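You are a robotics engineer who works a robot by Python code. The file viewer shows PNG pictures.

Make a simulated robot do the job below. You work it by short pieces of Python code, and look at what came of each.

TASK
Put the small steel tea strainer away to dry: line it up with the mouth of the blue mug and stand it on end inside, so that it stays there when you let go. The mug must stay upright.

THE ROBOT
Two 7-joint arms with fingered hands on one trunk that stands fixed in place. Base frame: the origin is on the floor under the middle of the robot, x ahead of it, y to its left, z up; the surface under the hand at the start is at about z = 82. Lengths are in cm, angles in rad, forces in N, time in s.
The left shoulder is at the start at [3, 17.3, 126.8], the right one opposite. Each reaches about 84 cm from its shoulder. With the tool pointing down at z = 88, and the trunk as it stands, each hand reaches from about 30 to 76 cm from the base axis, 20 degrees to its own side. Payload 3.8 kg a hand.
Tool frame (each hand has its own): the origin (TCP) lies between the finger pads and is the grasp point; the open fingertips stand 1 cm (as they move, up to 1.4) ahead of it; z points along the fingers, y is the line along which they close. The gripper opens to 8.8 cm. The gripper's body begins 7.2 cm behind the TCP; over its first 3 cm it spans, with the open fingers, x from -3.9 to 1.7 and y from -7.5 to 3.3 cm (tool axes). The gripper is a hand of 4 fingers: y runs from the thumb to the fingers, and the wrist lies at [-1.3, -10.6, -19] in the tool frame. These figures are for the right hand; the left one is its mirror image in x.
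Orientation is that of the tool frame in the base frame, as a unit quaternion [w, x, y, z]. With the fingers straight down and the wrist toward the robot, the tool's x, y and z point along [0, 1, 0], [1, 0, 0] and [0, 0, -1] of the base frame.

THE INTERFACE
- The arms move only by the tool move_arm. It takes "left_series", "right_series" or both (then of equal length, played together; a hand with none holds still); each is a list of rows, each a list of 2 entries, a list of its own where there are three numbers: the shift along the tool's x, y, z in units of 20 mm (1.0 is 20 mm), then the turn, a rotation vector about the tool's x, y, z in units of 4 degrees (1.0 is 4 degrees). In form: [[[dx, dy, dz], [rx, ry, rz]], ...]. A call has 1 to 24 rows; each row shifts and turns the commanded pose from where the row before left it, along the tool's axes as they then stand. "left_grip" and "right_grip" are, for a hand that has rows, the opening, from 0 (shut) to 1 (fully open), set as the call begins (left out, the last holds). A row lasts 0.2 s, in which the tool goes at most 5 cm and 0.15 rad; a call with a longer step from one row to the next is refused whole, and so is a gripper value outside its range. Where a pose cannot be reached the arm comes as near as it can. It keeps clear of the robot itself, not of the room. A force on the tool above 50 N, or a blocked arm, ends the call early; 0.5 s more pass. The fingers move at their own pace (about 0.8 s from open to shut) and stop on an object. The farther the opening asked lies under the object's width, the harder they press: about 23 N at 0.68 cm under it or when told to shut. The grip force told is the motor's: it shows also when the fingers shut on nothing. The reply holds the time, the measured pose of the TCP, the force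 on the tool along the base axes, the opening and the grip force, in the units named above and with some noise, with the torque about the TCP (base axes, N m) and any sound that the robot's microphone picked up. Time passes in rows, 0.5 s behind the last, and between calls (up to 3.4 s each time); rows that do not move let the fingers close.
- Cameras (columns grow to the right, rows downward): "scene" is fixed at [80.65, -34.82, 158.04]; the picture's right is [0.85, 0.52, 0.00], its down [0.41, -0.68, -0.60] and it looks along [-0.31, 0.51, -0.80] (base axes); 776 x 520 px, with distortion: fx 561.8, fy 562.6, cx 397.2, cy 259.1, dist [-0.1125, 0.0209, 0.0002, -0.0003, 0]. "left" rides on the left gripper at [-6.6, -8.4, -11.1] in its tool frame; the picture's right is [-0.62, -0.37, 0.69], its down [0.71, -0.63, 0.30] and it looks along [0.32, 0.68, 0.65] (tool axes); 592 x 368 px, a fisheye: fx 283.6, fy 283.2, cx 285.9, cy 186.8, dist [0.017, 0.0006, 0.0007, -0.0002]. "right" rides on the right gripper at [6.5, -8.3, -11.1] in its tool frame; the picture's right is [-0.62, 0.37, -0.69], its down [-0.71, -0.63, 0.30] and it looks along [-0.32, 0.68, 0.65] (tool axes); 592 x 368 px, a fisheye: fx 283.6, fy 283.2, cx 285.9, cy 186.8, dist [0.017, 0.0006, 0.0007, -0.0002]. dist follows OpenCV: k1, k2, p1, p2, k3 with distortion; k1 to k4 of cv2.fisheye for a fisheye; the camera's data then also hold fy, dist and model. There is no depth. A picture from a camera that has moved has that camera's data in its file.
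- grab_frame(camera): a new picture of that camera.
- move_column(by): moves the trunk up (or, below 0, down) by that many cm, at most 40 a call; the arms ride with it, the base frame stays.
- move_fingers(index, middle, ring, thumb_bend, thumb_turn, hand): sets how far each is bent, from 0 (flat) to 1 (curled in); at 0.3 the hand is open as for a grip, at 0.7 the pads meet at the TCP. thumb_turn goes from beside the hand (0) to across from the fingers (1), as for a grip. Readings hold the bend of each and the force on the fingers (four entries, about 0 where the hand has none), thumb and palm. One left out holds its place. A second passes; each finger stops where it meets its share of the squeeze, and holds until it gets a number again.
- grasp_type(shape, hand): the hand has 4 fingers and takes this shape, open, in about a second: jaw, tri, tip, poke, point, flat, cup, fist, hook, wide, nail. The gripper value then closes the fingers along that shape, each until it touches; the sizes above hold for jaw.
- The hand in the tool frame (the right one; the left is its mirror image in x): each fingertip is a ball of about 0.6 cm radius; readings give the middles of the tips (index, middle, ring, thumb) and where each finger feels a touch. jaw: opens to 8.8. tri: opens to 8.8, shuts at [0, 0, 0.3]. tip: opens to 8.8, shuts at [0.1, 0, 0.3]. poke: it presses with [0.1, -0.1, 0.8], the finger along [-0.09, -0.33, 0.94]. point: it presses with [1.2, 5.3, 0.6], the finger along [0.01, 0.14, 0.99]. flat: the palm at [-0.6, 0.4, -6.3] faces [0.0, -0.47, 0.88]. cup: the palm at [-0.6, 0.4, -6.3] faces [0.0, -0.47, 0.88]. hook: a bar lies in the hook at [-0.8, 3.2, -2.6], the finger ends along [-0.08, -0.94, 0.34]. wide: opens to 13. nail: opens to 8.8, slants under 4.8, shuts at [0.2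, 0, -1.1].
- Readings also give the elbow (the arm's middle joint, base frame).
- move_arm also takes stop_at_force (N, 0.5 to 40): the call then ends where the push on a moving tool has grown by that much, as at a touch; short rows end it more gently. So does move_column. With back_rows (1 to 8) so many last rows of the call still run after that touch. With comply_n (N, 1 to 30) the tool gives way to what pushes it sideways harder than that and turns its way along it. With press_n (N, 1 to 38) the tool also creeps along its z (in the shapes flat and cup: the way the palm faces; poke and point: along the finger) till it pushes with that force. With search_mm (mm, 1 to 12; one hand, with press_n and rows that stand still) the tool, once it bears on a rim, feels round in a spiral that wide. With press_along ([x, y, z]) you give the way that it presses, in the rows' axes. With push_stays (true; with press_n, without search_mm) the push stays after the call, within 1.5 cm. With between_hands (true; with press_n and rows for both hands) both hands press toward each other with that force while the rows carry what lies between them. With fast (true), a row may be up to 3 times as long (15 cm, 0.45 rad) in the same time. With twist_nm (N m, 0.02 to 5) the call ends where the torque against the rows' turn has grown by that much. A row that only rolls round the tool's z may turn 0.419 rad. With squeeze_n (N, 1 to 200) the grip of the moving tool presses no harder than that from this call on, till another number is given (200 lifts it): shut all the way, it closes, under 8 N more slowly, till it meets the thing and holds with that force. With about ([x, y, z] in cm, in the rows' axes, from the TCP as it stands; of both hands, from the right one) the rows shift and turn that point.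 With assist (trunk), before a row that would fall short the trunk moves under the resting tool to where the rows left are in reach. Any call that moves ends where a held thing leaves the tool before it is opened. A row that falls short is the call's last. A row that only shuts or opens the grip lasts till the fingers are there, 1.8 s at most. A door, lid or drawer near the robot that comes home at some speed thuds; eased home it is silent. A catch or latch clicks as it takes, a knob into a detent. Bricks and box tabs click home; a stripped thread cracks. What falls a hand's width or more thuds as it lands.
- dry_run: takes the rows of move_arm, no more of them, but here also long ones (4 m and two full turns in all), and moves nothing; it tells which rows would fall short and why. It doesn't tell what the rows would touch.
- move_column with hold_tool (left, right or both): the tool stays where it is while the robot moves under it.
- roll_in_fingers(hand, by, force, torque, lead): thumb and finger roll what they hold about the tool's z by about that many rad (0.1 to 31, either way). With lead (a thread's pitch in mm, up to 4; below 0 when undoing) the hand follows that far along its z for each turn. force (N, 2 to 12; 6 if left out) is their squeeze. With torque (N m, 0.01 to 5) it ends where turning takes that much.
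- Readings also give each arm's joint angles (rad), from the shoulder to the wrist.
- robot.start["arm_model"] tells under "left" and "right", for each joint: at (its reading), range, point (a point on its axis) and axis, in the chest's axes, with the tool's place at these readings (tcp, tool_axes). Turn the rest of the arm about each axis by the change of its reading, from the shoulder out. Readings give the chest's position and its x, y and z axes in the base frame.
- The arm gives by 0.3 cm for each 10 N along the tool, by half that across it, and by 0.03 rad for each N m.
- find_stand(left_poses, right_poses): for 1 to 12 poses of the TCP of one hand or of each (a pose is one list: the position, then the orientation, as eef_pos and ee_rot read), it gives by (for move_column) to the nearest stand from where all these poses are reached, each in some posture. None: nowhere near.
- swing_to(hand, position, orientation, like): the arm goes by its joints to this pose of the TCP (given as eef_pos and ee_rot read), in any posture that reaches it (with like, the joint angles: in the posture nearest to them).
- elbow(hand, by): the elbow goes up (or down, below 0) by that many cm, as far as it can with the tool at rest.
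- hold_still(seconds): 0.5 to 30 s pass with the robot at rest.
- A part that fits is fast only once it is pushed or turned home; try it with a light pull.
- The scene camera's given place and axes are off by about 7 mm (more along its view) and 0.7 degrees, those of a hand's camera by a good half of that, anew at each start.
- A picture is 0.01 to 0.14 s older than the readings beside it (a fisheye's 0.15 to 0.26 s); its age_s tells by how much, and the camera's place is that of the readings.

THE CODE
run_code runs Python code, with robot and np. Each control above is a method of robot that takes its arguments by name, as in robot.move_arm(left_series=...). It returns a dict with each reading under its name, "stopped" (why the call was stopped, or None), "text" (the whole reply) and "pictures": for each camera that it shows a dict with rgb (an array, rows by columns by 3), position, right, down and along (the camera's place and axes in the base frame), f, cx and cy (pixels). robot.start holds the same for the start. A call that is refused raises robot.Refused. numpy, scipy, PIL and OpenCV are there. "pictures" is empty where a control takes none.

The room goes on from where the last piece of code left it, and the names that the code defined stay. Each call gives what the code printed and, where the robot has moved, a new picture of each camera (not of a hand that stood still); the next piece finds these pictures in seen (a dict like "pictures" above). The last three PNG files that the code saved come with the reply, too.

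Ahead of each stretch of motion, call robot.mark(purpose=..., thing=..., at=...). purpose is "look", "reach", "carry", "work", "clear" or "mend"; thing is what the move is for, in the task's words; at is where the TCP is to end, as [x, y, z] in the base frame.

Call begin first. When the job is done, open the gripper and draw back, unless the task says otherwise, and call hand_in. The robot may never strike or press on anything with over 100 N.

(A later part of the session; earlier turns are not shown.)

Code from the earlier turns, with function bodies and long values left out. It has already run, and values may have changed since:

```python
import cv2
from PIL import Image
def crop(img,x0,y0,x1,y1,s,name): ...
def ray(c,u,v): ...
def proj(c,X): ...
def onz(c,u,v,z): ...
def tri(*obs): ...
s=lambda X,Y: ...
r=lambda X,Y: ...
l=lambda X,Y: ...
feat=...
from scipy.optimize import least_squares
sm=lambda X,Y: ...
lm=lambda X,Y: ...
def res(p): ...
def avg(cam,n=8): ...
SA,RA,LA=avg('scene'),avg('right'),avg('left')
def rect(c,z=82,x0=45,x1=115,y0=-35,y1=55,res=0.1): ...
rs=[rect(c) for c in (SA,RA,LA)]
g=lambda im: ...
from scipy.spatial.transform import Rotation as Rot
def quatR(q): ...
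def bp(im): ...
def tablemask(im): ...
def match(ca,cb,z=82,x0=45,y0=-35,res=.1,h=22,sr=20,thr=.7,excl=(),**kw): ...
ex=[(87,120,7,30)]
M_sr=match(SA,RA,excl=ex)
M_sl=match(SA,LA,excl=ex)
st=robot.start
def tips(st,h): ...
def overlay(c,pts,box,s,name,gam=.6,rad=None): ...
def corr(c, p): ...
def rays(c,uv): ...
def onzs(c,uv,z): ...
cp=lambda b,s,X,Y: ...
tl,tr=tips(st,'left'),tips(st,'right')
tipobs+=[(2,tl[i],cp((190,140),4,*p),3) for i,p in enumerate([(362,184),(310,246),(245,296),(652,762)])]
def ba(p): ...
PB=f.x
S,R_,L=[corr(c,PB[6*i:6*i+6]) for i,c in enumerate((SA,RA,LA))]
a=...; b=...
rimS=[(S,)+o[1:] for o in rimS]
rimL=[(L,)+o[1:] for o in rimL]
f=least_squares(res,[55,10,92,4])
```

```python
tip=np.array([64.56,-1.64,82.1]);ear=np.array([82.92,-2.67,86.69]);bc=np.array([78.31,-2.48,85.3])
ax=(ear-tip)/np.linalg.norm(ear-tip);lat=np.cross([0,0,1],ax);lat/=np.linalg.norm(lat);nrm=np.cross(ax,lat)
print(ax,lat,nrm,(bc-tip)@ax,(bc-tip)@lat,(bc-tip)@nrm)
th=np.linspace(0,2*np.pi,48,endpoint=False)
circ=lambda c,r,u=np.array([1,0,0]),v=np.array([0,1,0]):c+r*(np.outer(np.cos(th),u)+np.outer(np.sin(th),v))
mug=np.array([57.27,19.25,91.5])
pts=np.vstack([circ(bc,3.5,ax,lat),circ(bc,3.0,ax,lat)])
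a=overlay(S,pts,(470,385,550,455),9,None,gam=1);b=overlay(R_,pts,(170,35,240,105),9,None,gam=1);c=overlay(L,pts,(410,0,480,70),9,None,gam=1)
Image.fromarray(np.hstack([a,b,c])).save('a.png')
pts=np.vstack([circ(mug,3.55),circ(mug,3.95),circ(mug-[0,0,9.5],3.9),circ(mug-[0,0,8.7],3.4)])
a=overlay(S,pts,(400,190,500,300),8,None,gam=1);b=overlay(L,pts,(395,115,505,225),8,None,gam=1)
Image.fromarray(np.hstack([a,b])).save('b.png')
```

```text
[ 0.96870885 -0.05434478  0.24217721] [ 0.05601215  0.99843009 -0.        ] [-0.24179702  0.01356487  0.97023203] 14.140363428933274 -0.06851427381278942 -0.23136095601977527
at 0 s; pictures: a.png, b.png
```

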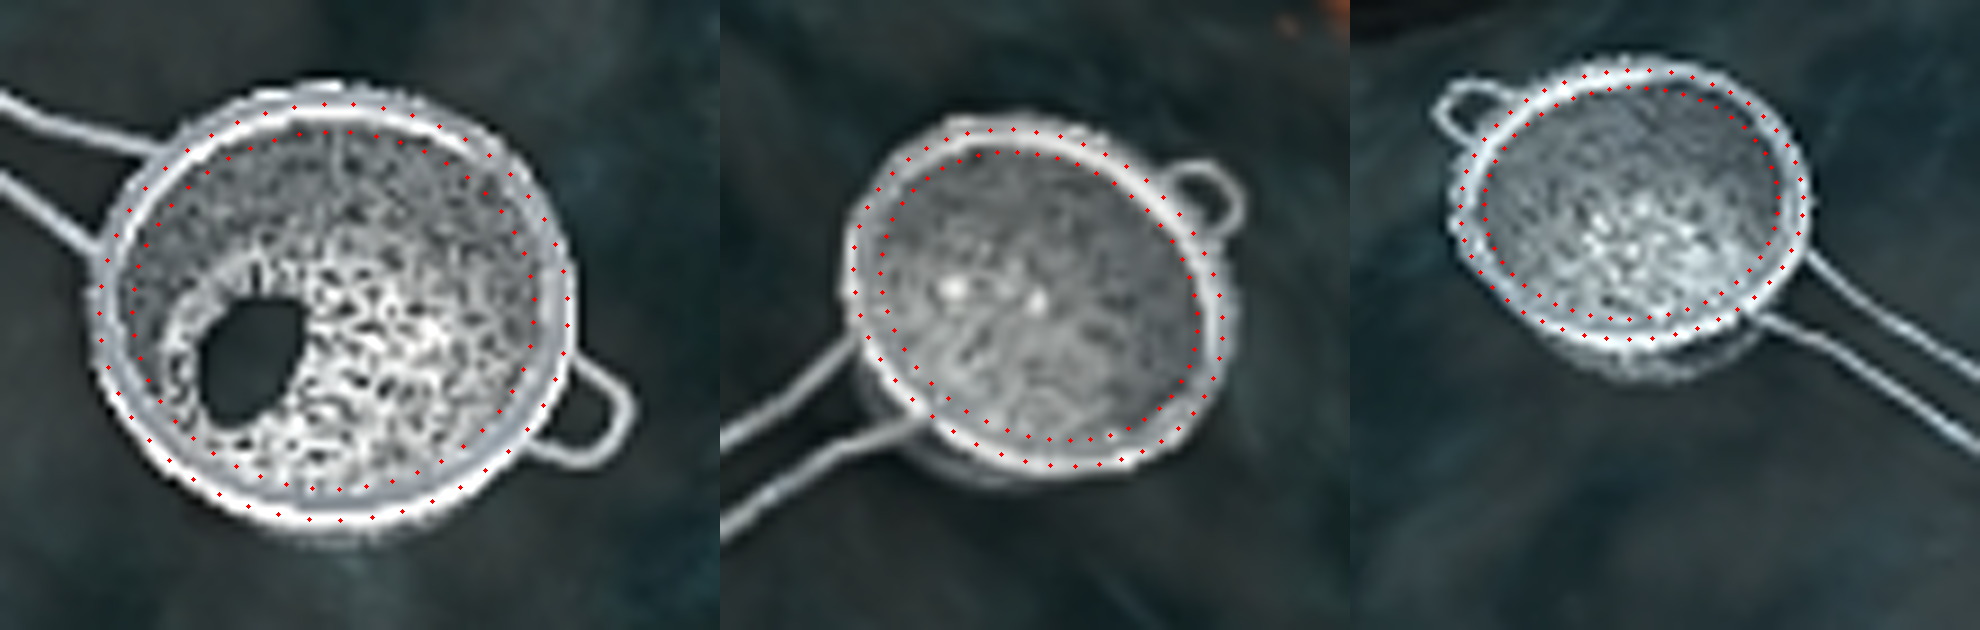

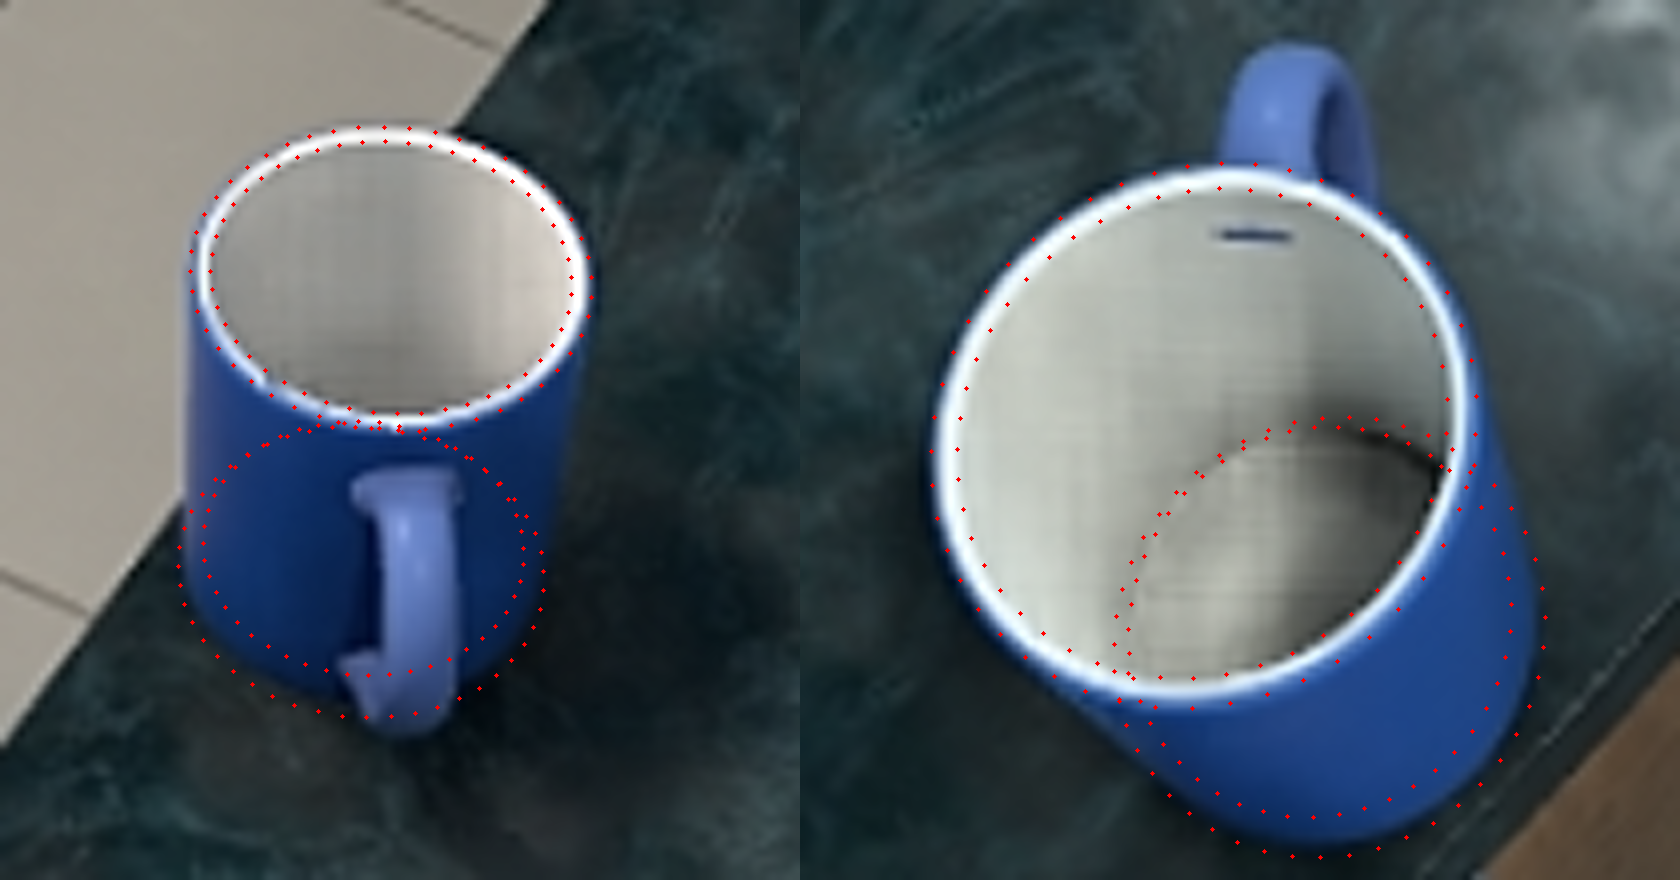

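```python
AM=robot.start['arm_model']
def fk(h,q,cz=126.82,full=False):
    m=AM[h];Rc=np.eye(3);t=np.zeros(3);pts=[]
    for i in range(7):
        a=np.array(m['axis'][i]);a=a/np.linalg.norm(a);p=np.array(m['point'][i])
        pts.append(Rc@p+t)
        Ri=Rot.from_rotvec(a*(q[i]-m['at'][i])).as_matrix()
        t=t+Rc@(p-Ri@p);Rc=Rc@Ri
    o=np.array([0.09,0.01,cz])
    P=Rc@np.array(m['tcp'])+t+o;Rt=Rc@np.array(m['tool_axes']).T
    return (P,Rt,np.array(pts)+o) if full else (P,Rt)
for q4 in (0.035,.1,.2,.3,.4,.5,.6,.8):
    q=np.array(AM['right']['at']);q[3]=q4;pts=fk('right',q,full=True)[2];print(q4,np.linalg.norm(pts[5]-pts[1]).round(2))
Rl=quatR(st['left_ee_rot']);Pl=np.array(st['left_eef_pos'])
J={'iMCP':((553,258),(25,120)),'iPIP':((603,482),(265,175)),'iDIP':((630,580),(325,175)),'iTip':((652,632),(362,184)),'tMCP':((250,295),(365,630)),'tIP':((205,393),(560,715)),'tTip':((181,452),(652,762))}
for k,(a,b) in J.items():
    X,e=tri((S,)+cp((400,20),8,*a),(L,)+cp((190,140),4,*b));print(k,((X-Pl)@Rl*[-1,1,1]).round(2),e)
a=overlay(S,tl,(345,0,525,115),6,'a.png',rad=.6);b=overlay(S,tr,(50,130,330,400),4,'b.png',rad=.6)
```

```text
0.035 62.1
0.1 62.27
0.2 62.39
0.3 62.36
0.4 62.17
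0.5 61.82
0.6 61.32
0.8 59.87
iMCP [ 0.77  2.34 -6.55] [0.12, 0.12]
iPIP [ 0.64  3.62 -2.44] [0.13, 0.13]
iDIP [ 0.68  4.43 -0.81] [0.03, 0.03]
iTip [0.56 4.89 0.26] [0.08, 0.08]
tMCP [ 0.44 -3.56 -3.82] [0.01, 0.01]
tIP [ 0.33 -4.5  -1.38] [0.04, 0.04]
tTip [ 0.11 -5.1   0.24] [0.06, 0.06]
at 0 s; pictures: a.png, b.png
```

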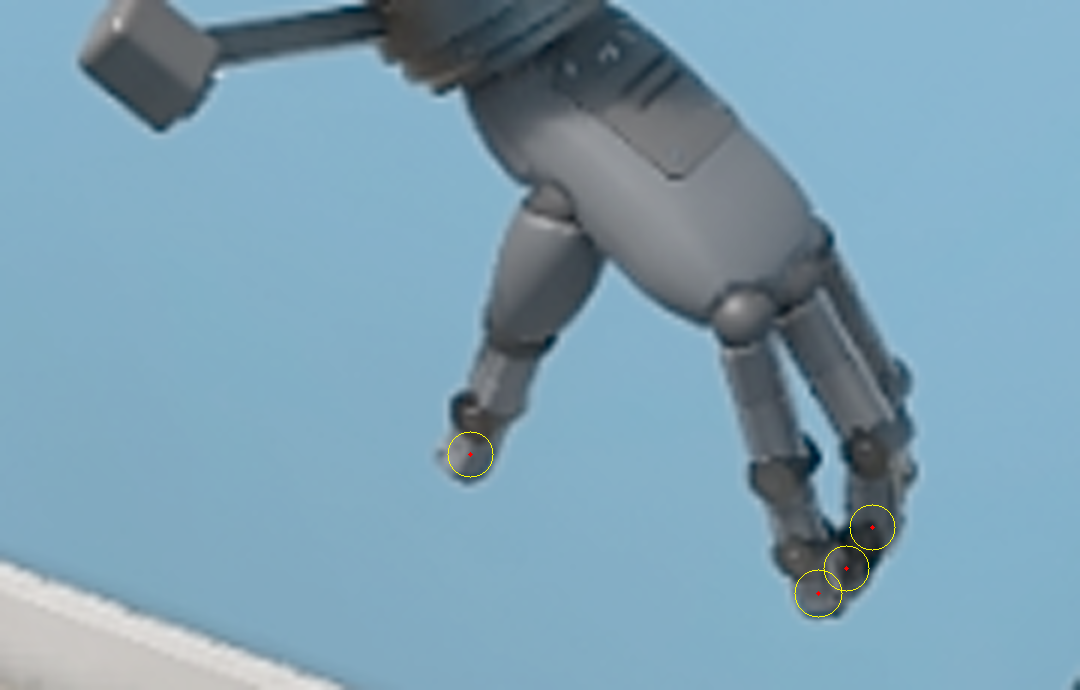

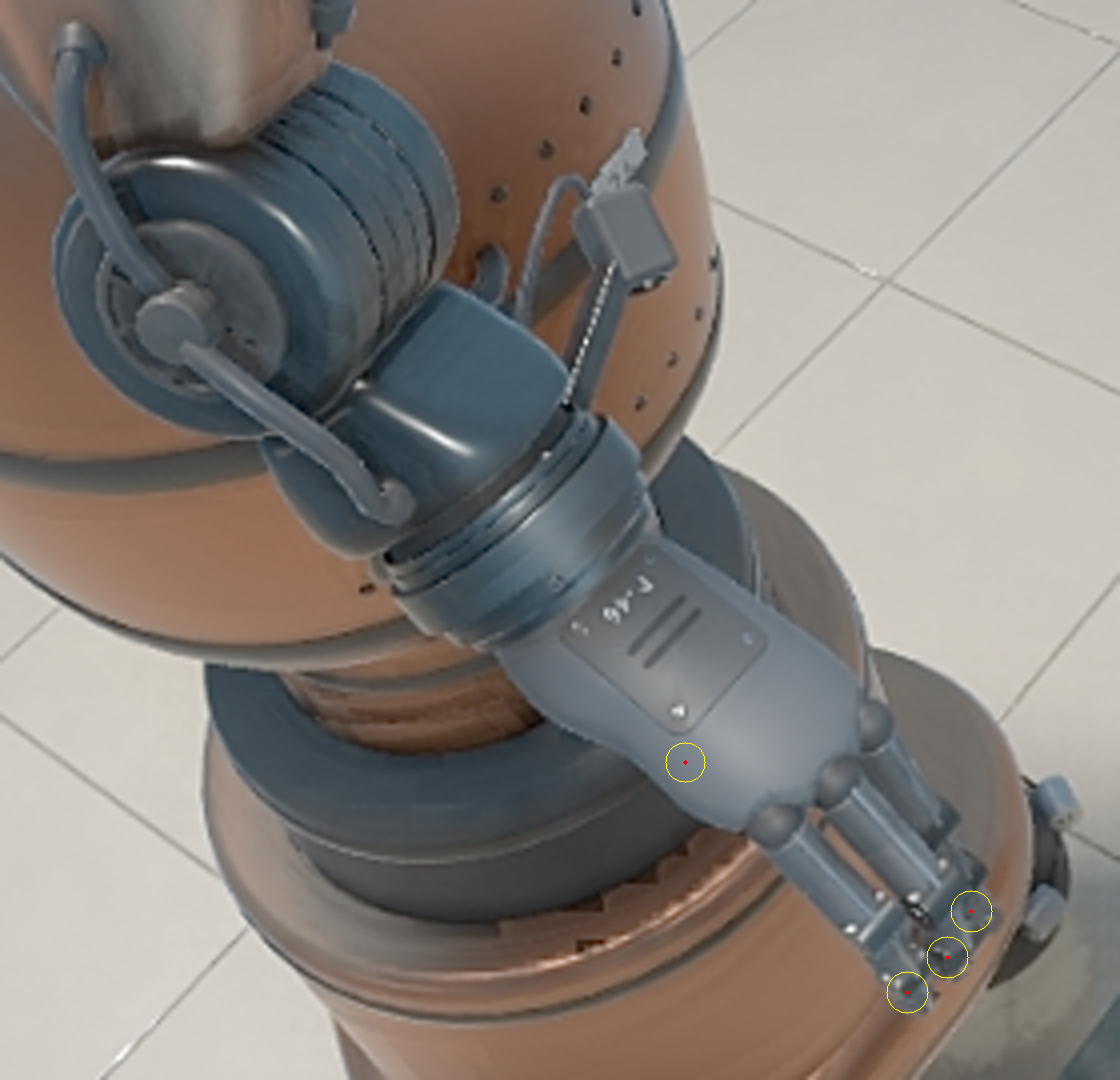

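```python
from scipy.ndimage import map_coordinates
def polar(c,cen,u,v,rs,ths):
    RR,TT=np.meshgrid(rs,ths)
    X=cen+RR[...,None]*(np.cos(TT)[...,None]*u+np.sin(TT)[...,None]*v)
    uv=proj(c,X.reshape(-1,3))
    return np.stack([map_coordinates(c['rgb'][...,k].astype(float),[uv[:,1],uv[:,0]],order=3).reshape(RR.shape) for k in range(3)],-1)
rs_=np.arange(2.6,4.4,.02);ths=np.radians(np.arange(0,360,5))
for nm,c in (('S',S),('R',R_),('L',L)):
    pl=polar(c,bc,ax,lat,rs_,ths).mean(2);E=[];T=[]
    for t,row in zip(ths,pl):
        if abs(np.degrees(t)-180)<25 or np.degrees(t)<20 or np.degrees(t)>340: continue
        pk=row[25:55].max();bg=row[-10:].mean();h=(pk+bg)/2
        i=np.where(row>h)[0].max();E.append(rs_[i]);T.append(t)
    E,T=np.array(E),np.array(T);A=np.c_[np.ones_like(T),np.cos(T),np.sin(T),np.cos(2*T),np.sin(2*T)]
    print('ring',nm,np.linalg.lstsq(A,E,rcond=None)[0].round(3))
ex_,ey_=np.eye(3)[:2]
ims=[]
for nm,c in (('S',S),('L',L)):
    pl=polar(c,mug,ex_,ey_,np.arange(3.0,4.5,.01),np.radians(np.arange(0,360,1)))
    ims.append(np.clip(pl,0,255).astype(np.uint8))
im=cv2.resize(np.hstack(ims),None,fx=4,fy=2.5)
for o in (0,600):
    for r_ in (3.5,3.75,4.0): cv2.line(im,(o+int((r_-3)*400),0),(o+int((r_-3)*400),900),(255,0,0),1)
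Image.fromarray(im).save('a.png')
```

```text
ring S [ 3.683e+00 -5.000e-02  5.000e-02  1.000e-03 -5.000e-02]
ring R [3.704 0.015 0.034 0.02  0.039]
ring L [ 3.676 -0.014 -0.037 -0.01  -0.046]
at 0 s; pictures: a.png
```

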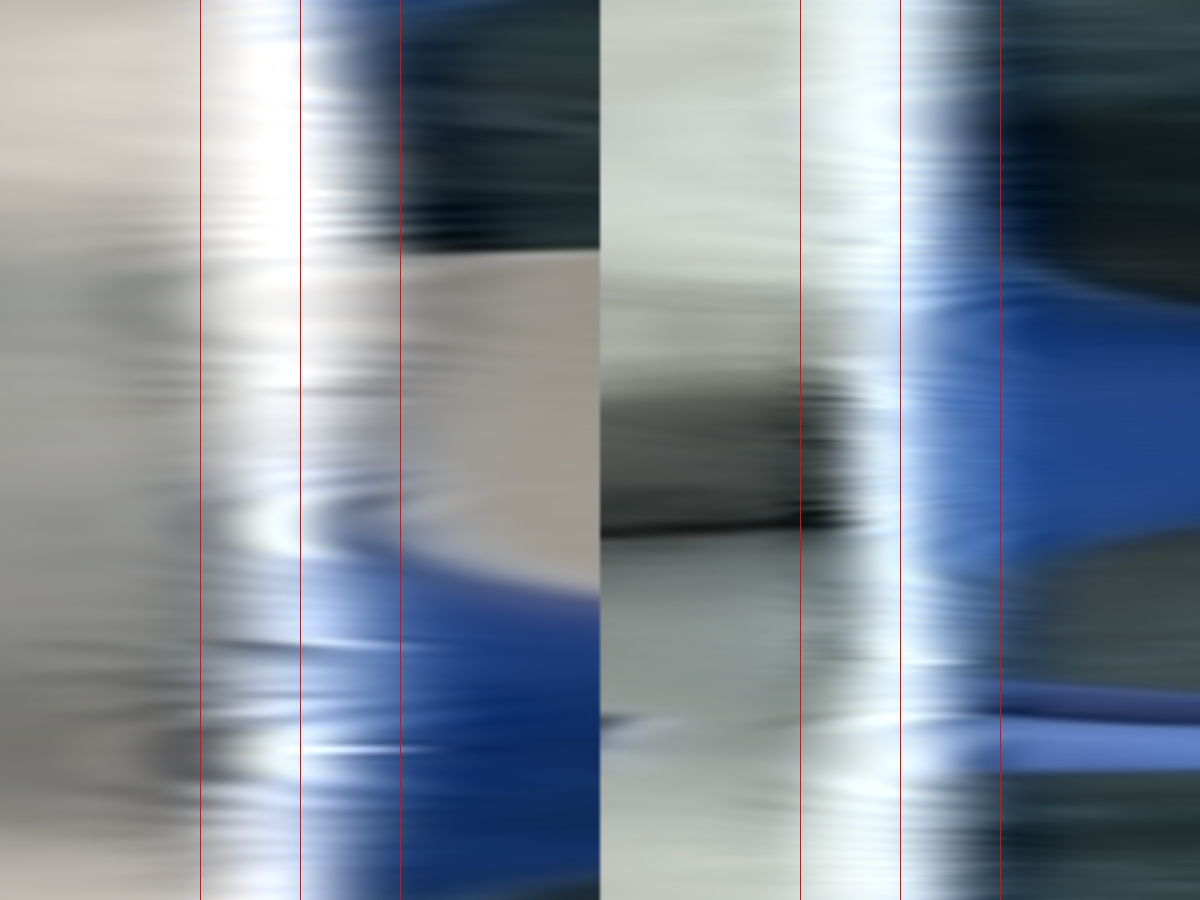

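View /workdir/runs/start0/a.png

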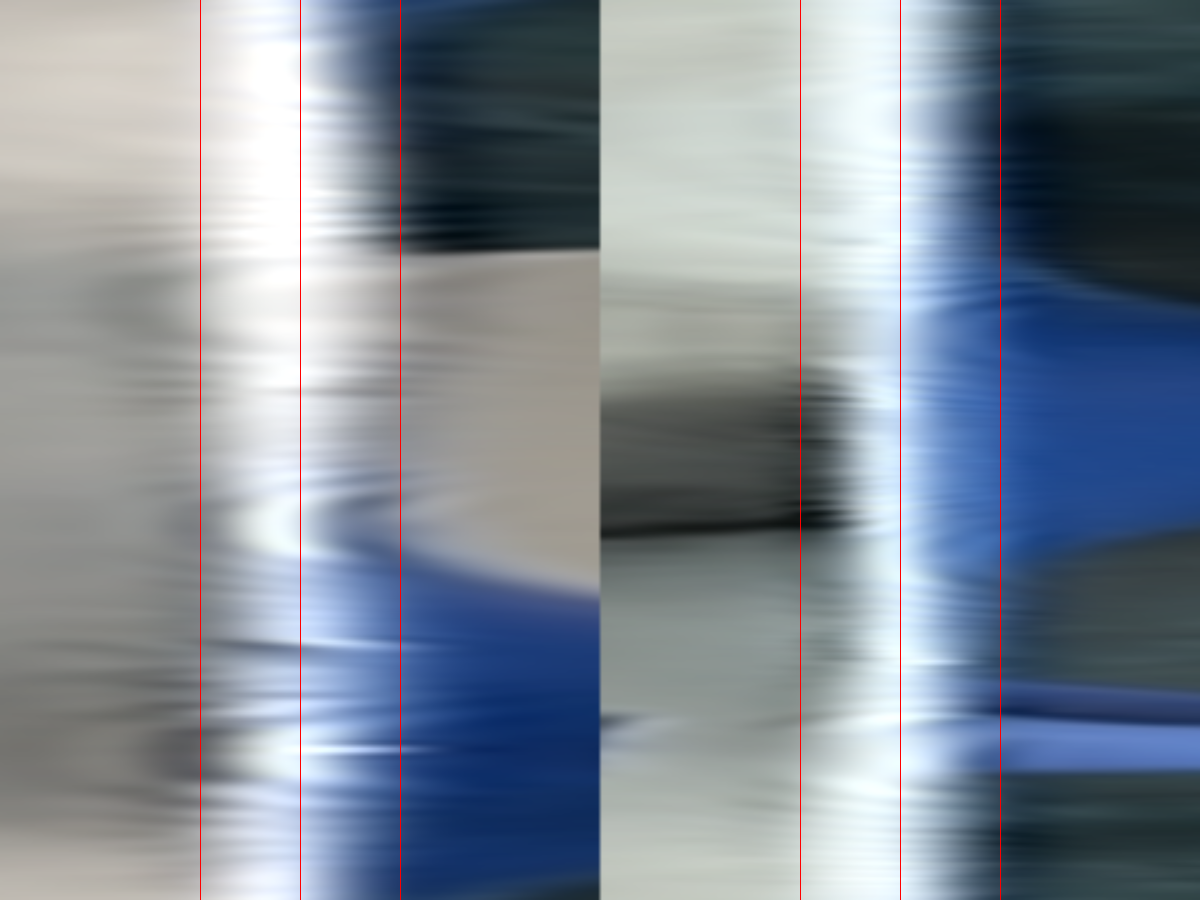

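```python
def Rq(R):
    q=Rot.from_matrix(R).as_quat();return [float(q[3]),float(q[0]),float(q[1]),float(q[2])]
bc=np.array([78.28,-2.46,85.3])
def grasp(beta,d=.55,cx=-.15,alpha=90,gam=0,c=None,F=None):
    b=np.radians(beta);c=bc if c is None else c;a_,l_,n_=(ax,lat,nrm) if F is None else F
    z=-n_*np.cos(b)+a_*np.sin(b);x=np.cross(l_,z);R=np.stack([x,l_,z],1)
    R=Rot.from_rotvec(n_*np.radians(alpha-90)).as_matrix()@R@Rot.from_rotvec([np.radians(gam),0,0]).as_matrix()
    return c-R@np.array([cx,0,-d]),R
pose=lambda P,R:[float(v) for v in P]+Rq(R)
for beta in (32,34,35,36,37,38,40,42):
    P,R=grasp(beta);W=P+R@np.array([-1.25,-10.6,-19.05])
    try: o=robot.find_stand(right_poses=[pose(P,R)])
    except Exception as e: o={'text':str(e)}
    print(beta,P.round(2),W.round(1),np.hypot(W[0]-3.05,W[1]+17.34).round(2),o['text'] if isinstance(o,dict) else o)
```

```text
32 [78.57 -2.48 84.81] [ 65.2 -12.3  98.9] 62.31 by: None
34 [78.59 -2.48 84.82] [ 64.7 -12.3  98.5] 61.85 by: None
35 [78.6  -2.48 84.83] [ 64.5 -12.3  98.3] 61.62 by: None
36 [78.6  -2.48 84.83] [ 64.2 -12.3  98. ] 61.4 by: None
37 [78.61 -2.48 84.84] [ 64.  -12.3  97.8] 61.18 by: None
38 [78.62 -2.48 84.84] [ 63.8 -12.3  97.6] 60.97 by: None
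40 [78.64 -2.48 84.86] [ 63.4 -12.2  97.1] 60.55 by: None
42 [78.65 -2.48 84.87] [ 63.  -12.2  96.6] 60.15 by: None
at 0 s; pictures: scene
```

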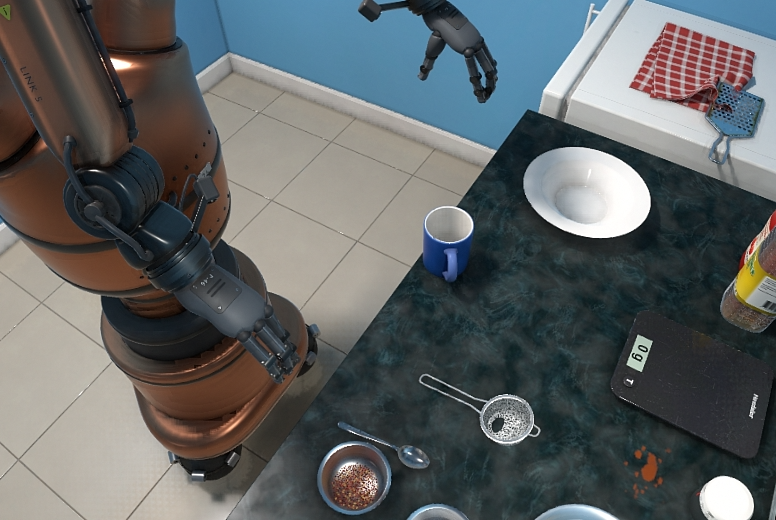

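```python
def ik(h,P,R,cz,q0,w=1e-3):
    rg=np.array(AM[h]['range'])
    def r(q):
        p,Rt=fk(h,q,cz);return np.r_[p-P,20*Rot.from_matrix(Rt@R.T).as_rotvec(),w*(q-q0)]
    f=least_squares(r,np.clip(q0,rg[:,0]+.01,rg[:,1]-.01),bounds=(rg[:,0],rg[:,1]));return f.x,np.linalg.norm(f.fun[:6])
q0=np.array(st['right_joint angles'])
for beta in (36,38,42):
    P,R=grasp(beta)
    for cz in (100,104): q,e=ik('right',P,R,cz,q0);print(beta,cz,q.round(2),round(e,3))
def rows_between(P0_,R0,P1,R1,n):
    out=[];rv=Rot.from_matrix(R0.T@R1).as_rotvec()/n;Rc=R0.copy()
    for i in range(n):
        out.append([list(map(float,Rc.T@(P1-P0_)/n/2)),list(map(float,np.degrees(rv)/4))]);Rc=Rc@Rot.from_rotvec(rv).as_matrix()
    return out
Pr,Rr=np.array(st['right_eef_pos']),quatR(st['right_ee_rot'])
for beta in (36,42,50,60):
    P,R=grasp(beta)
    print(beta,robot.find_stand(right_poses=[pose(P,R)])['text'])
    print(robot.dry_run(right_series=rows_between(Pr,Rr,P,R,6))['text'])
```

```text
36 100 [-0.31  1.51 -1.13  0.57 -1.27 -0.84  0.63] 0.0
36 104 [-0.25  1.56 -1.    0.52 -1.33 -0.77  0.58] 0.0
38 100 [-0.32  1.46 -0.97  0.64 -1.34 -0.78  0.51] 0.0
38 104 [-0.28  1.54 -0.97  0.59 -1.28 -0.75  0.46] 0.0
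42 100 [-0.34  1.42 -0.88  0.75 -1.27 -0.73  0.3 ] 0.0
42 104 [-0.31  1.52 -0.94  0.7  -1.15 -0.74  0.26] 0.0
36 by: None
right hand would fall short: row 6 (row 6: the arm is stretched; short by 5.2 cm and 0.244 rad; the last pose is in reach with the trunk moved by -20.0 cm; with assist the robot looks for a place from which the rows are in reach)
right fingertips at the last pose, as now bent (base frame): [[78.7, 2.5, 84.3], [79.6, 2.5, 85.3], [80.3, 2.5, 86.6], [78.4, -7.4, 84.8]]
42 by: None
right hand would fall short: row 6 (row 6: the arm is stretched; short by 4.7 cm and 0.227 rad; the last pose is in reach with the trunk moved by -15.0 cm; with assist the robot looks for a place from which the rows are in reach)
right fingertips at the last pose, as now bent (base frame): [[78.8, 2.5, 84.4], [79.7, 2.5, 85.5], [80.2, 2.5, 86.8], [78.4, -7.4, 84.8]]
50 by: None
right hand would fall short: row 6 (row 6: the arm is stretched; short by 4.4 cm and 0.227 rad; the last pose is in reach with the trunk moved by -15.0 cm; with assist the robot looks for a place from which the rows are in reach)
right fingertips at the last pose, as now bent (base frame): [[78.9, 2.5, 84.4], [79.6, 2.5, 85.6], [80.0, 2.5, 87.0], [78.5, -7.4, 84.9]]
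60 by: None
right hand would fall short: row 6 (row 6: joint 2 at its end (1 is at the shoulder); short by 4.5 cm and 0.227 rad; the last pose is in reach with the trunk moved by -15.0 cm; with assist the robot looks for a place from which the rows are in reach)
right fingertips at the last pose, as now bent (base frame): [[79.1, 2.5, 84.5], [79.6, 2.5, 85.8], [79.6, 2.5, 87.2], [78.5, -7.4, 85.0]]
at 0 s; pictures: scene
```

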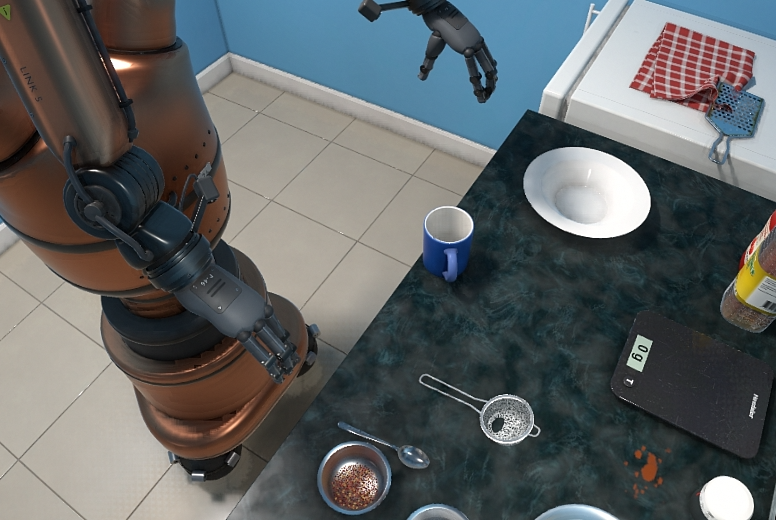

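```python
BETA=36
Pg,Rg=grasp(BETA)
def sframe(E,psi):
    E,psi=np.radians(E),np.radians(psi);a=np.array([np.cos(E)*np.cos(psi),np.cos(E)*np.sin(psi),np.sin(E)]);l=np.array([-np.sin(psi),np.cos(psi),0]);return a,l,np.cross(a,l)
def place(E,psi,u,z):
    F=sframe(E,psi);t=np.array([mug[0]+u*np.cos(np.radians(psi)),mug[1]+u*np.sin(np.radians(psi)),z])
    return grasp(BETA,c=t+14.14*F[0],F=F)
for cz in (104.8,):
  for psi in (0,15):
    q=q0.copy()
    seq=[(Pr,Rr),(Pg-8*Rg[:,2],Rg),(Pg,Rg),(Pg+[-4,2,8],Rg),place(68,psi,-1,94),place(62,psi,-2,87),place(56,psi,-3.1,82.9)]
    for P,R in seq:
        q,e=ik('right',P,R,cz,q);pts=fk('right',q,cz,True)[2]
        print(psi,P.round(1),q.round(2),round(e,3),'elbow',pts[3].round(0),'wrist',pts[5].round(0),'cam',(P+R@[6.5,-8.3,-11.1]).round(1))
q,e=ik('left',Pl,Rl,104.8,np.array(st['left_joint angles']));print(q.round(2),e)
def handcam(h,P,R):
    c0={'left':L,'right':R_}[h];P0_,R0={'left':(Pl,Rl),'right':(Pr,Rr)}[h]
    d=dict(c0);T=R@R0.T;d['position']=P+T@(c0['position']-P0_)
    for k in ('right','down','along'): d[k]=T@c0[k]
    return d
for dP,yaw in (([0,8,2],-20),([2,9,0],-30),([3,10,-2],-35)):
    c=handcam('left',Pl+dP,Rot.from_euler('z',yaw,degrees=True).as_matrix()@Rl)
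    print(dP,yaw,c['position'].round(1),proj(c,[mug,mug-[0,0,9],mug+[2,0,10],mug+[5,0,3],bc,tip]).round(0).tolist())
```

```text
0 [ 51.4 -16.8 104. ] [-0.68  0.29 -0.64  1.9  -0.47  0.41  0.38] 0.0 elbow [ 14. -22. 135.] wrist [ 41. -18. 123.] cam [ 43.1 -10.3 115.1]
0 [72.5 -2.1 90. ] [-0.39  1.15 -0.6   1.18 -1.4  -0.64  0.11] 0.0 elbow [ 32. -12. 118.] wrist [ 58. -12. 103.] cam [59.4 -9.7 92.1]
0 [78.6 -2.5 84.8] [-0.2   1.53 -0.74  0.5  -1.58 -0.69  0.56] 0.0 elbow [ 35. -13. 105.] wrist [ 64. -12.  98.] cam [ 65.5 -10.1  87. ]
0 [74.6 -0.5 92.8] [-0.43  1.21 -0.71  1.01 -1.5  -0.67  0.36] 0.0 elbow [ 32. -10. 117.] wrist [ 60. -10. 106.] cam [61.5 -8.1 95. ]
0 [ 62.1  19.2 107.1] [-1.1   1.24 -0.84  1.61  0.03 -1.08 -1.23] 0.0 elbow [ 20.   5. 122.] wrist [ 43.   9. 104.] cam [52.9 11.  98.1]
0 [62.5 19.2 99.4] [-1.03  1.35 -0.78  1.59  0.06 -1.09 -1.19] 0.0 elbow [ 22.   6. 118.] wrist [43.  9. 98.] cam [52.4 11.  91.4]
0 [62.6 19.2 94.5] [-0.99  1.4  -0.73  1.56  0.04 -1.05 -1.15] 0.0 elbow [ 23.   6. 116.] wrist [44.  9. 95.] cam [51.8 11.  87.6]
15 [ 51.4 -16.8 104. ] [-0.68  0.29 -0.64  1.9  -0.47  0.41  0.38] 0.0 elbow [ 14. -22. 135.] wrist [ 41. -18. 123.] cam [ 43.1 -10.3 115.1]
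15 [72.5 -2.1 90. ] [-0.39  1.15 -0.6   1.18 -1.4  -0.64  0.11] 0.0 elbow [ 32. -12. 118.] wrist [ 58. -12. 103.] cam [59.4 -9.7 92.1]
15 [78.6 -2.5 84.8] [-0.2   1.53 -0.74  0.5  -1.58 -0.69  0.56] 0.0 elbow [ 35. -13. 105.] wrist [ 64. -12.  98.] cam [ 65.5 -10.1  87. ]
15 [74.6 -0.5 92.8] [-0.43  1.21 -0.71  1.01 -1.5  -0.67  0.36] 0.0 elbow [ 32. -10. 117.] wrist [ 60. -10. 106.] cam [61.5 -8.1 95. ]
15 [ 62.   20.5 107.1] [-0.9   1.15 -0.68  1.56 -0.37 -1.2  -1.17] 0.0 elbow [ 24.   0. 123.] wrist [ 47.   5. 104.] cam [55.2 10.1 98.1]
15 [62.3 20.6 99.4] [-0.84  1.27 -0.64  1.53 -0.35 -1.2  -1.15] 0.0 elbow [ 26.   1. 119.] wrist [47.  5. 98.] cam [54.7 10.  91.4]
15 [62.4 20.6 94.5] [-0.81  1.33 -0.62  1.5  -0.37 -1.15 -1.1 ] 0.0 elbow [ 27.   1. 117.] wrist [47.  5. 95.] cam [54.1  9.8 87.6]
[ 0.    0.15 -0.13  1.7  -0.31  0.61 -0.05] 6.909503175427388e-08
[0, 8, 2] -20 [ 41.7  33.8 122.5] [[441.0, 118.0], [457.0, 148.0], [395.0, 67.0], [399.0, 99.0], [391.0, 27.0], [456.0, 42.0]]
[2, 9, 0] -30 [ 43.2  36.6 120.5] [[428.0, 108.0], [446.0, 140.0], [376.0, 57.0], [383.0, 94.0], [362.0, 35.0], [428.0, 40.0]]
[3, 10, -2] -35 [ 44.1  38.4 118.5] [[418.0, 94.0], [439.0, 129.0], [361.0, 42.0], [370.0, 84.0], [345.0, 35.0], [412.0, 34.0]]
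at 0 s; pictures: none, as the robot has not moved
```

```python
def rows_from(poses):
    out=[]
    for (P0_,R0),(P1,R1) in zip(poses[:-1],poses[1:]):
        out.append([list(map(float,R0.T@(P1-P0_)/2)),list(map(float,np.degrees(Rot.from_matrix(R0.T@R1).as_rotvec())/4))])
    return out
def ease(n):
    t=np.linspace(0,1,n+1);return .5*t*t*(3-2*t)+.5*(t-np.sin(2*np.pi*t)/(2*np.pi)*.6)
def line(P0_,R0,P1,R1,n):
    rv=Rot.from_matrix(R0.T@R1).as_rotvec()
    return [(P0_+(P1-P0_)*t,R0@Rot.from_rotvec(rv*t).as_matrix()) for t in ease(n)]
def cur(o,h='right'): return np.array(o[h+'_eef_pos']),quatR(o[h+'_ee_rot'])
def mx(rows): return max(np.linalg.norm(r[0])*2 for r in rows).round(2),max(np.radians(np.linalg.norm(r[1])*4) for r in rows).round(3)
Ppre=Pg-7*Rg[:,2]
robot.mark(purpose='reach',thing='small steel tea strainer',at=[float(v) for v in Ppre])
o=robot.grasp_type(shape='tri',hand='right');print(o['right_fingertips'],o['right_bend'])
o=robot.move_column(by=-22,hold_tool='both');print(o['text'])
rr=rows_from(line(*cur(o),Ppre,Rg,20))
PL1,RL1=Pl+[1,9,0],Rot.from_euler('z',-28,degrees=True).as_matrix()@Rl
lr=rows_from(line(*cur(o,'left'),PL1,RL1,20))
print(mx(rr),mx(lr))
dr=robot.dry_run(right_series=rr,left_series=lr)['text'];print(dr)
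if o['stopped'] is None and 'fall short' not in dr:
    o=robot.move_arm(right_series=rr,left_series=lr,right_grip=1.0);print(o['text'])
```

```text
[[0.65, 4.83, 0.21], [-0.75, 5.03, 0.3], [-2.11, -0.64, -4.19], [-0.06, -5.03, 0.08]] [0.31, 0.3, 0.92, 0.3, 0.97]
t: 4.7
left_eef_pos: [51.43, 29.33, 109.31]
left_ee_rot: [0.001, 0.708, 0.707, 0.0]
left_ft_force: [0.4, -0.2, 0.5]
left_torque: [0.0, -0.03, -0.03]
left_finger_gap: 8.73
left_gripper_force: 0.1
left_shape: jaw
left_bend: [0.3, 0.3, 0.3, 0.3, 0.97]
left_finger forces: [0.0, 0.1, 0.1, 0.0, 0.0, 0.0]
left_fingertips: [[-0.48, 4.89, 0.22], [0.88, 4.99, 0.29], [2.27, 5.0, -0.06], [0.01, -4.97, 0.08]]
left_joint angles: [0.063, 0.154, -0.061, 1.698, -0.332, 0.618, -0.035]
left_elbow: [11.25, 28.66, 134.06]
right_eef_pos: [51.38, -16.84, 104.08]
right_ee_rot: [0.0, 0.707, 0.707, 0.0]
right_ft_force: [0.0, -0.7, -0.6]
right_torque: [0.01, -0.02, 0.02]
right_finger_gap: 8.65
right_gripper_force: 0.0
right_shape: tri
right_bend: [0.31, 0.3, 0.95, 0.3, 0.97]
right_finger forces: [0.1, 0.0, 0.0, 0.0, 0.0, 0.1]
right_fingertips: [[0.65, 4.83, 0.21], [-0.75, 5.03, 0.3], [-2.11, -0.57, -4.59], [-0.06, -5.03, 0.08]]
right_joint angles: [-0.569, 0.272, -0.496, 1.899, -0.574, 0.433, 0.468]
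right_elbow: [13.93, -23.1, 134.86]
trunk travel left (down, up): [-5.5, 53.5]
chest position: [0.03, -0.01, 104.87]
chest axes: [[1.0, 0.0, -0.0002], [0.0, 1.0, 0.0], [0.0002, 0.0, 1.0]]
(np.float64(2.33), np.float64(0.131)) (np.float64(0.69), np.float64(0.038))
every row is in reach
left fingertips at the last pose, as now bent (base frame): [[56.3, 35.4, 108.8], [57.1, 36.6, 108.7], [57.8, 37.8, 109.0], [47.9, 40.5, 108.9]]
right fingertips at the last pose, as now bent (base frame): [[73.2, 2.8, 88.5], [74.2, 2.9, 89.6], [71.0, -2.6, 93.8], [73.0, -7.1, 89.1]]
t: 9.2
left_eef_pos: [52.22, 38.09, 108.95]
left_ee_rot: [-0.001, 0.859, 0.513, 0.001]
left_ft_force: [-0.7, 0.7, -0.4]
left_torque: [0.03, 0.02, -0.02]
left_finger_gap: 8.73
left_gripper_force: 0.1
left_shape: jaw
left_bend: [0.3, 0.3, 0.3, 0.3, 0.97]
left_finger forces: [0.0, 0.0, 0.0, 0.0, 0.1, 0.1]
left_fingertips: [[-0.48, 4.89, 0.22], [0.88, 4.99, 0.29], [2.27, 5.0, -0.06], [0.01, -4.97, 0.08]]
left_joint angles: [0.466, 0.342, 0.086, 1.29, 0.201, 0.997, -1.052]
left_elbow: [15.85, 32.94, 130.42]
right_eef_pos: [73.19, -2.07, 89.07]
right_ee_rot: [0.424, 0.025, 0.905, -0.012]
right_ft_force: [0.2, 0.2, 0.2]
right_torque: [0.01, -0.01, -0.01]
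right_finger_gap: 8.65
right_gripper_force: 0.1
right_shape: tri
right_bend: [0.31, 0.3, 0.95, 0.3, 0.97]
right_finger forces: [0.0, 0.0, 0.1, 0.0, 0.1, 0.0]
right_fingertips: [[0.65, 4.83, 0.21], [-0.75, 5.03, 0.3], [-2.11, -0.57, -4.59], [-0.06, -5.03, 0.08]]
right_joint angles: [-0.192, 1.119, -0.225, 1.126, -1.703, -0.445, 0.126]
right_elbow: [33.09, -16.47, 116.95]
left joints allow a turn about the tool's z of: [0.873, -2.793]
right joints allow a turn about the tool's z of: [0.175, -0.873]
trunk travel left (down, up): [-5.5, 53.5]
chest position: [0.04, -0.0, 104.87]
chest axes: [[1.0, 0.0, -0.0003], [0.0, 1.0, -0.0001], [0.0003, 0.0001, 1.0]]
at 9 s; pictures: scene, right, left
```

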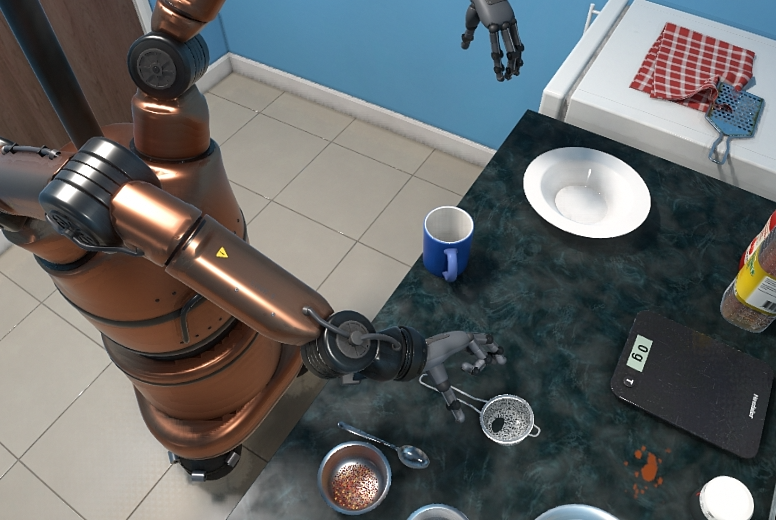

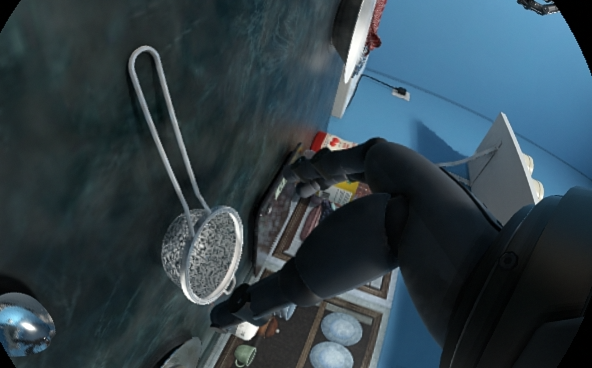

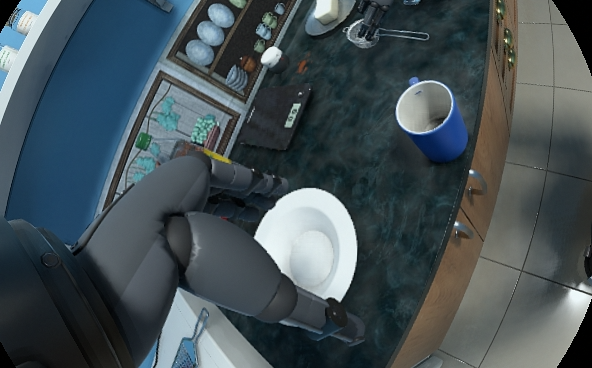

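```python
def getc(n=6): return corr(avg('scene',n),PB[0:6]),corr(avg('right',n),PB[6:12]),corr(avg('left',n),PB[12:18])
S1,R1,L1=getc()
def model(c,F,ro=3.66):
    a,l,n=F
    pts=[circ(c,ro,a,l)]
    t=c-14.14*a
    pts.append(np.array([t+.2*n+s_*a+sg*w*l for s_,w in ((0,0),(.8,.8),(3,.77),(6,.7),(8.7,.63),(10.5,.95),(18.95,0)) for sg in (1,-1)]))
    return np.vstack(pts)
M=model(bc,(ax,lat,nrm))
overlay(R1,np.vstack([M,tips(o,'right')]),(110,30,330,340),4,'a.png',gam=.8)
overlay(S1,np.vstack([M,tips(o,'right')]),(400,320,560,460),7,'b.png',gam=.8)
overlay(L1,np.vstack([M,circ(mug,3.55),circ(mug-[0,0,9.5],3.8),circ(mug-[0,0,8.7],3.4)]),(330,0,490,175),6,'c.png',gam=.8)
```

```text
at 9 s; pictures: a.png, b.png, c.png
```

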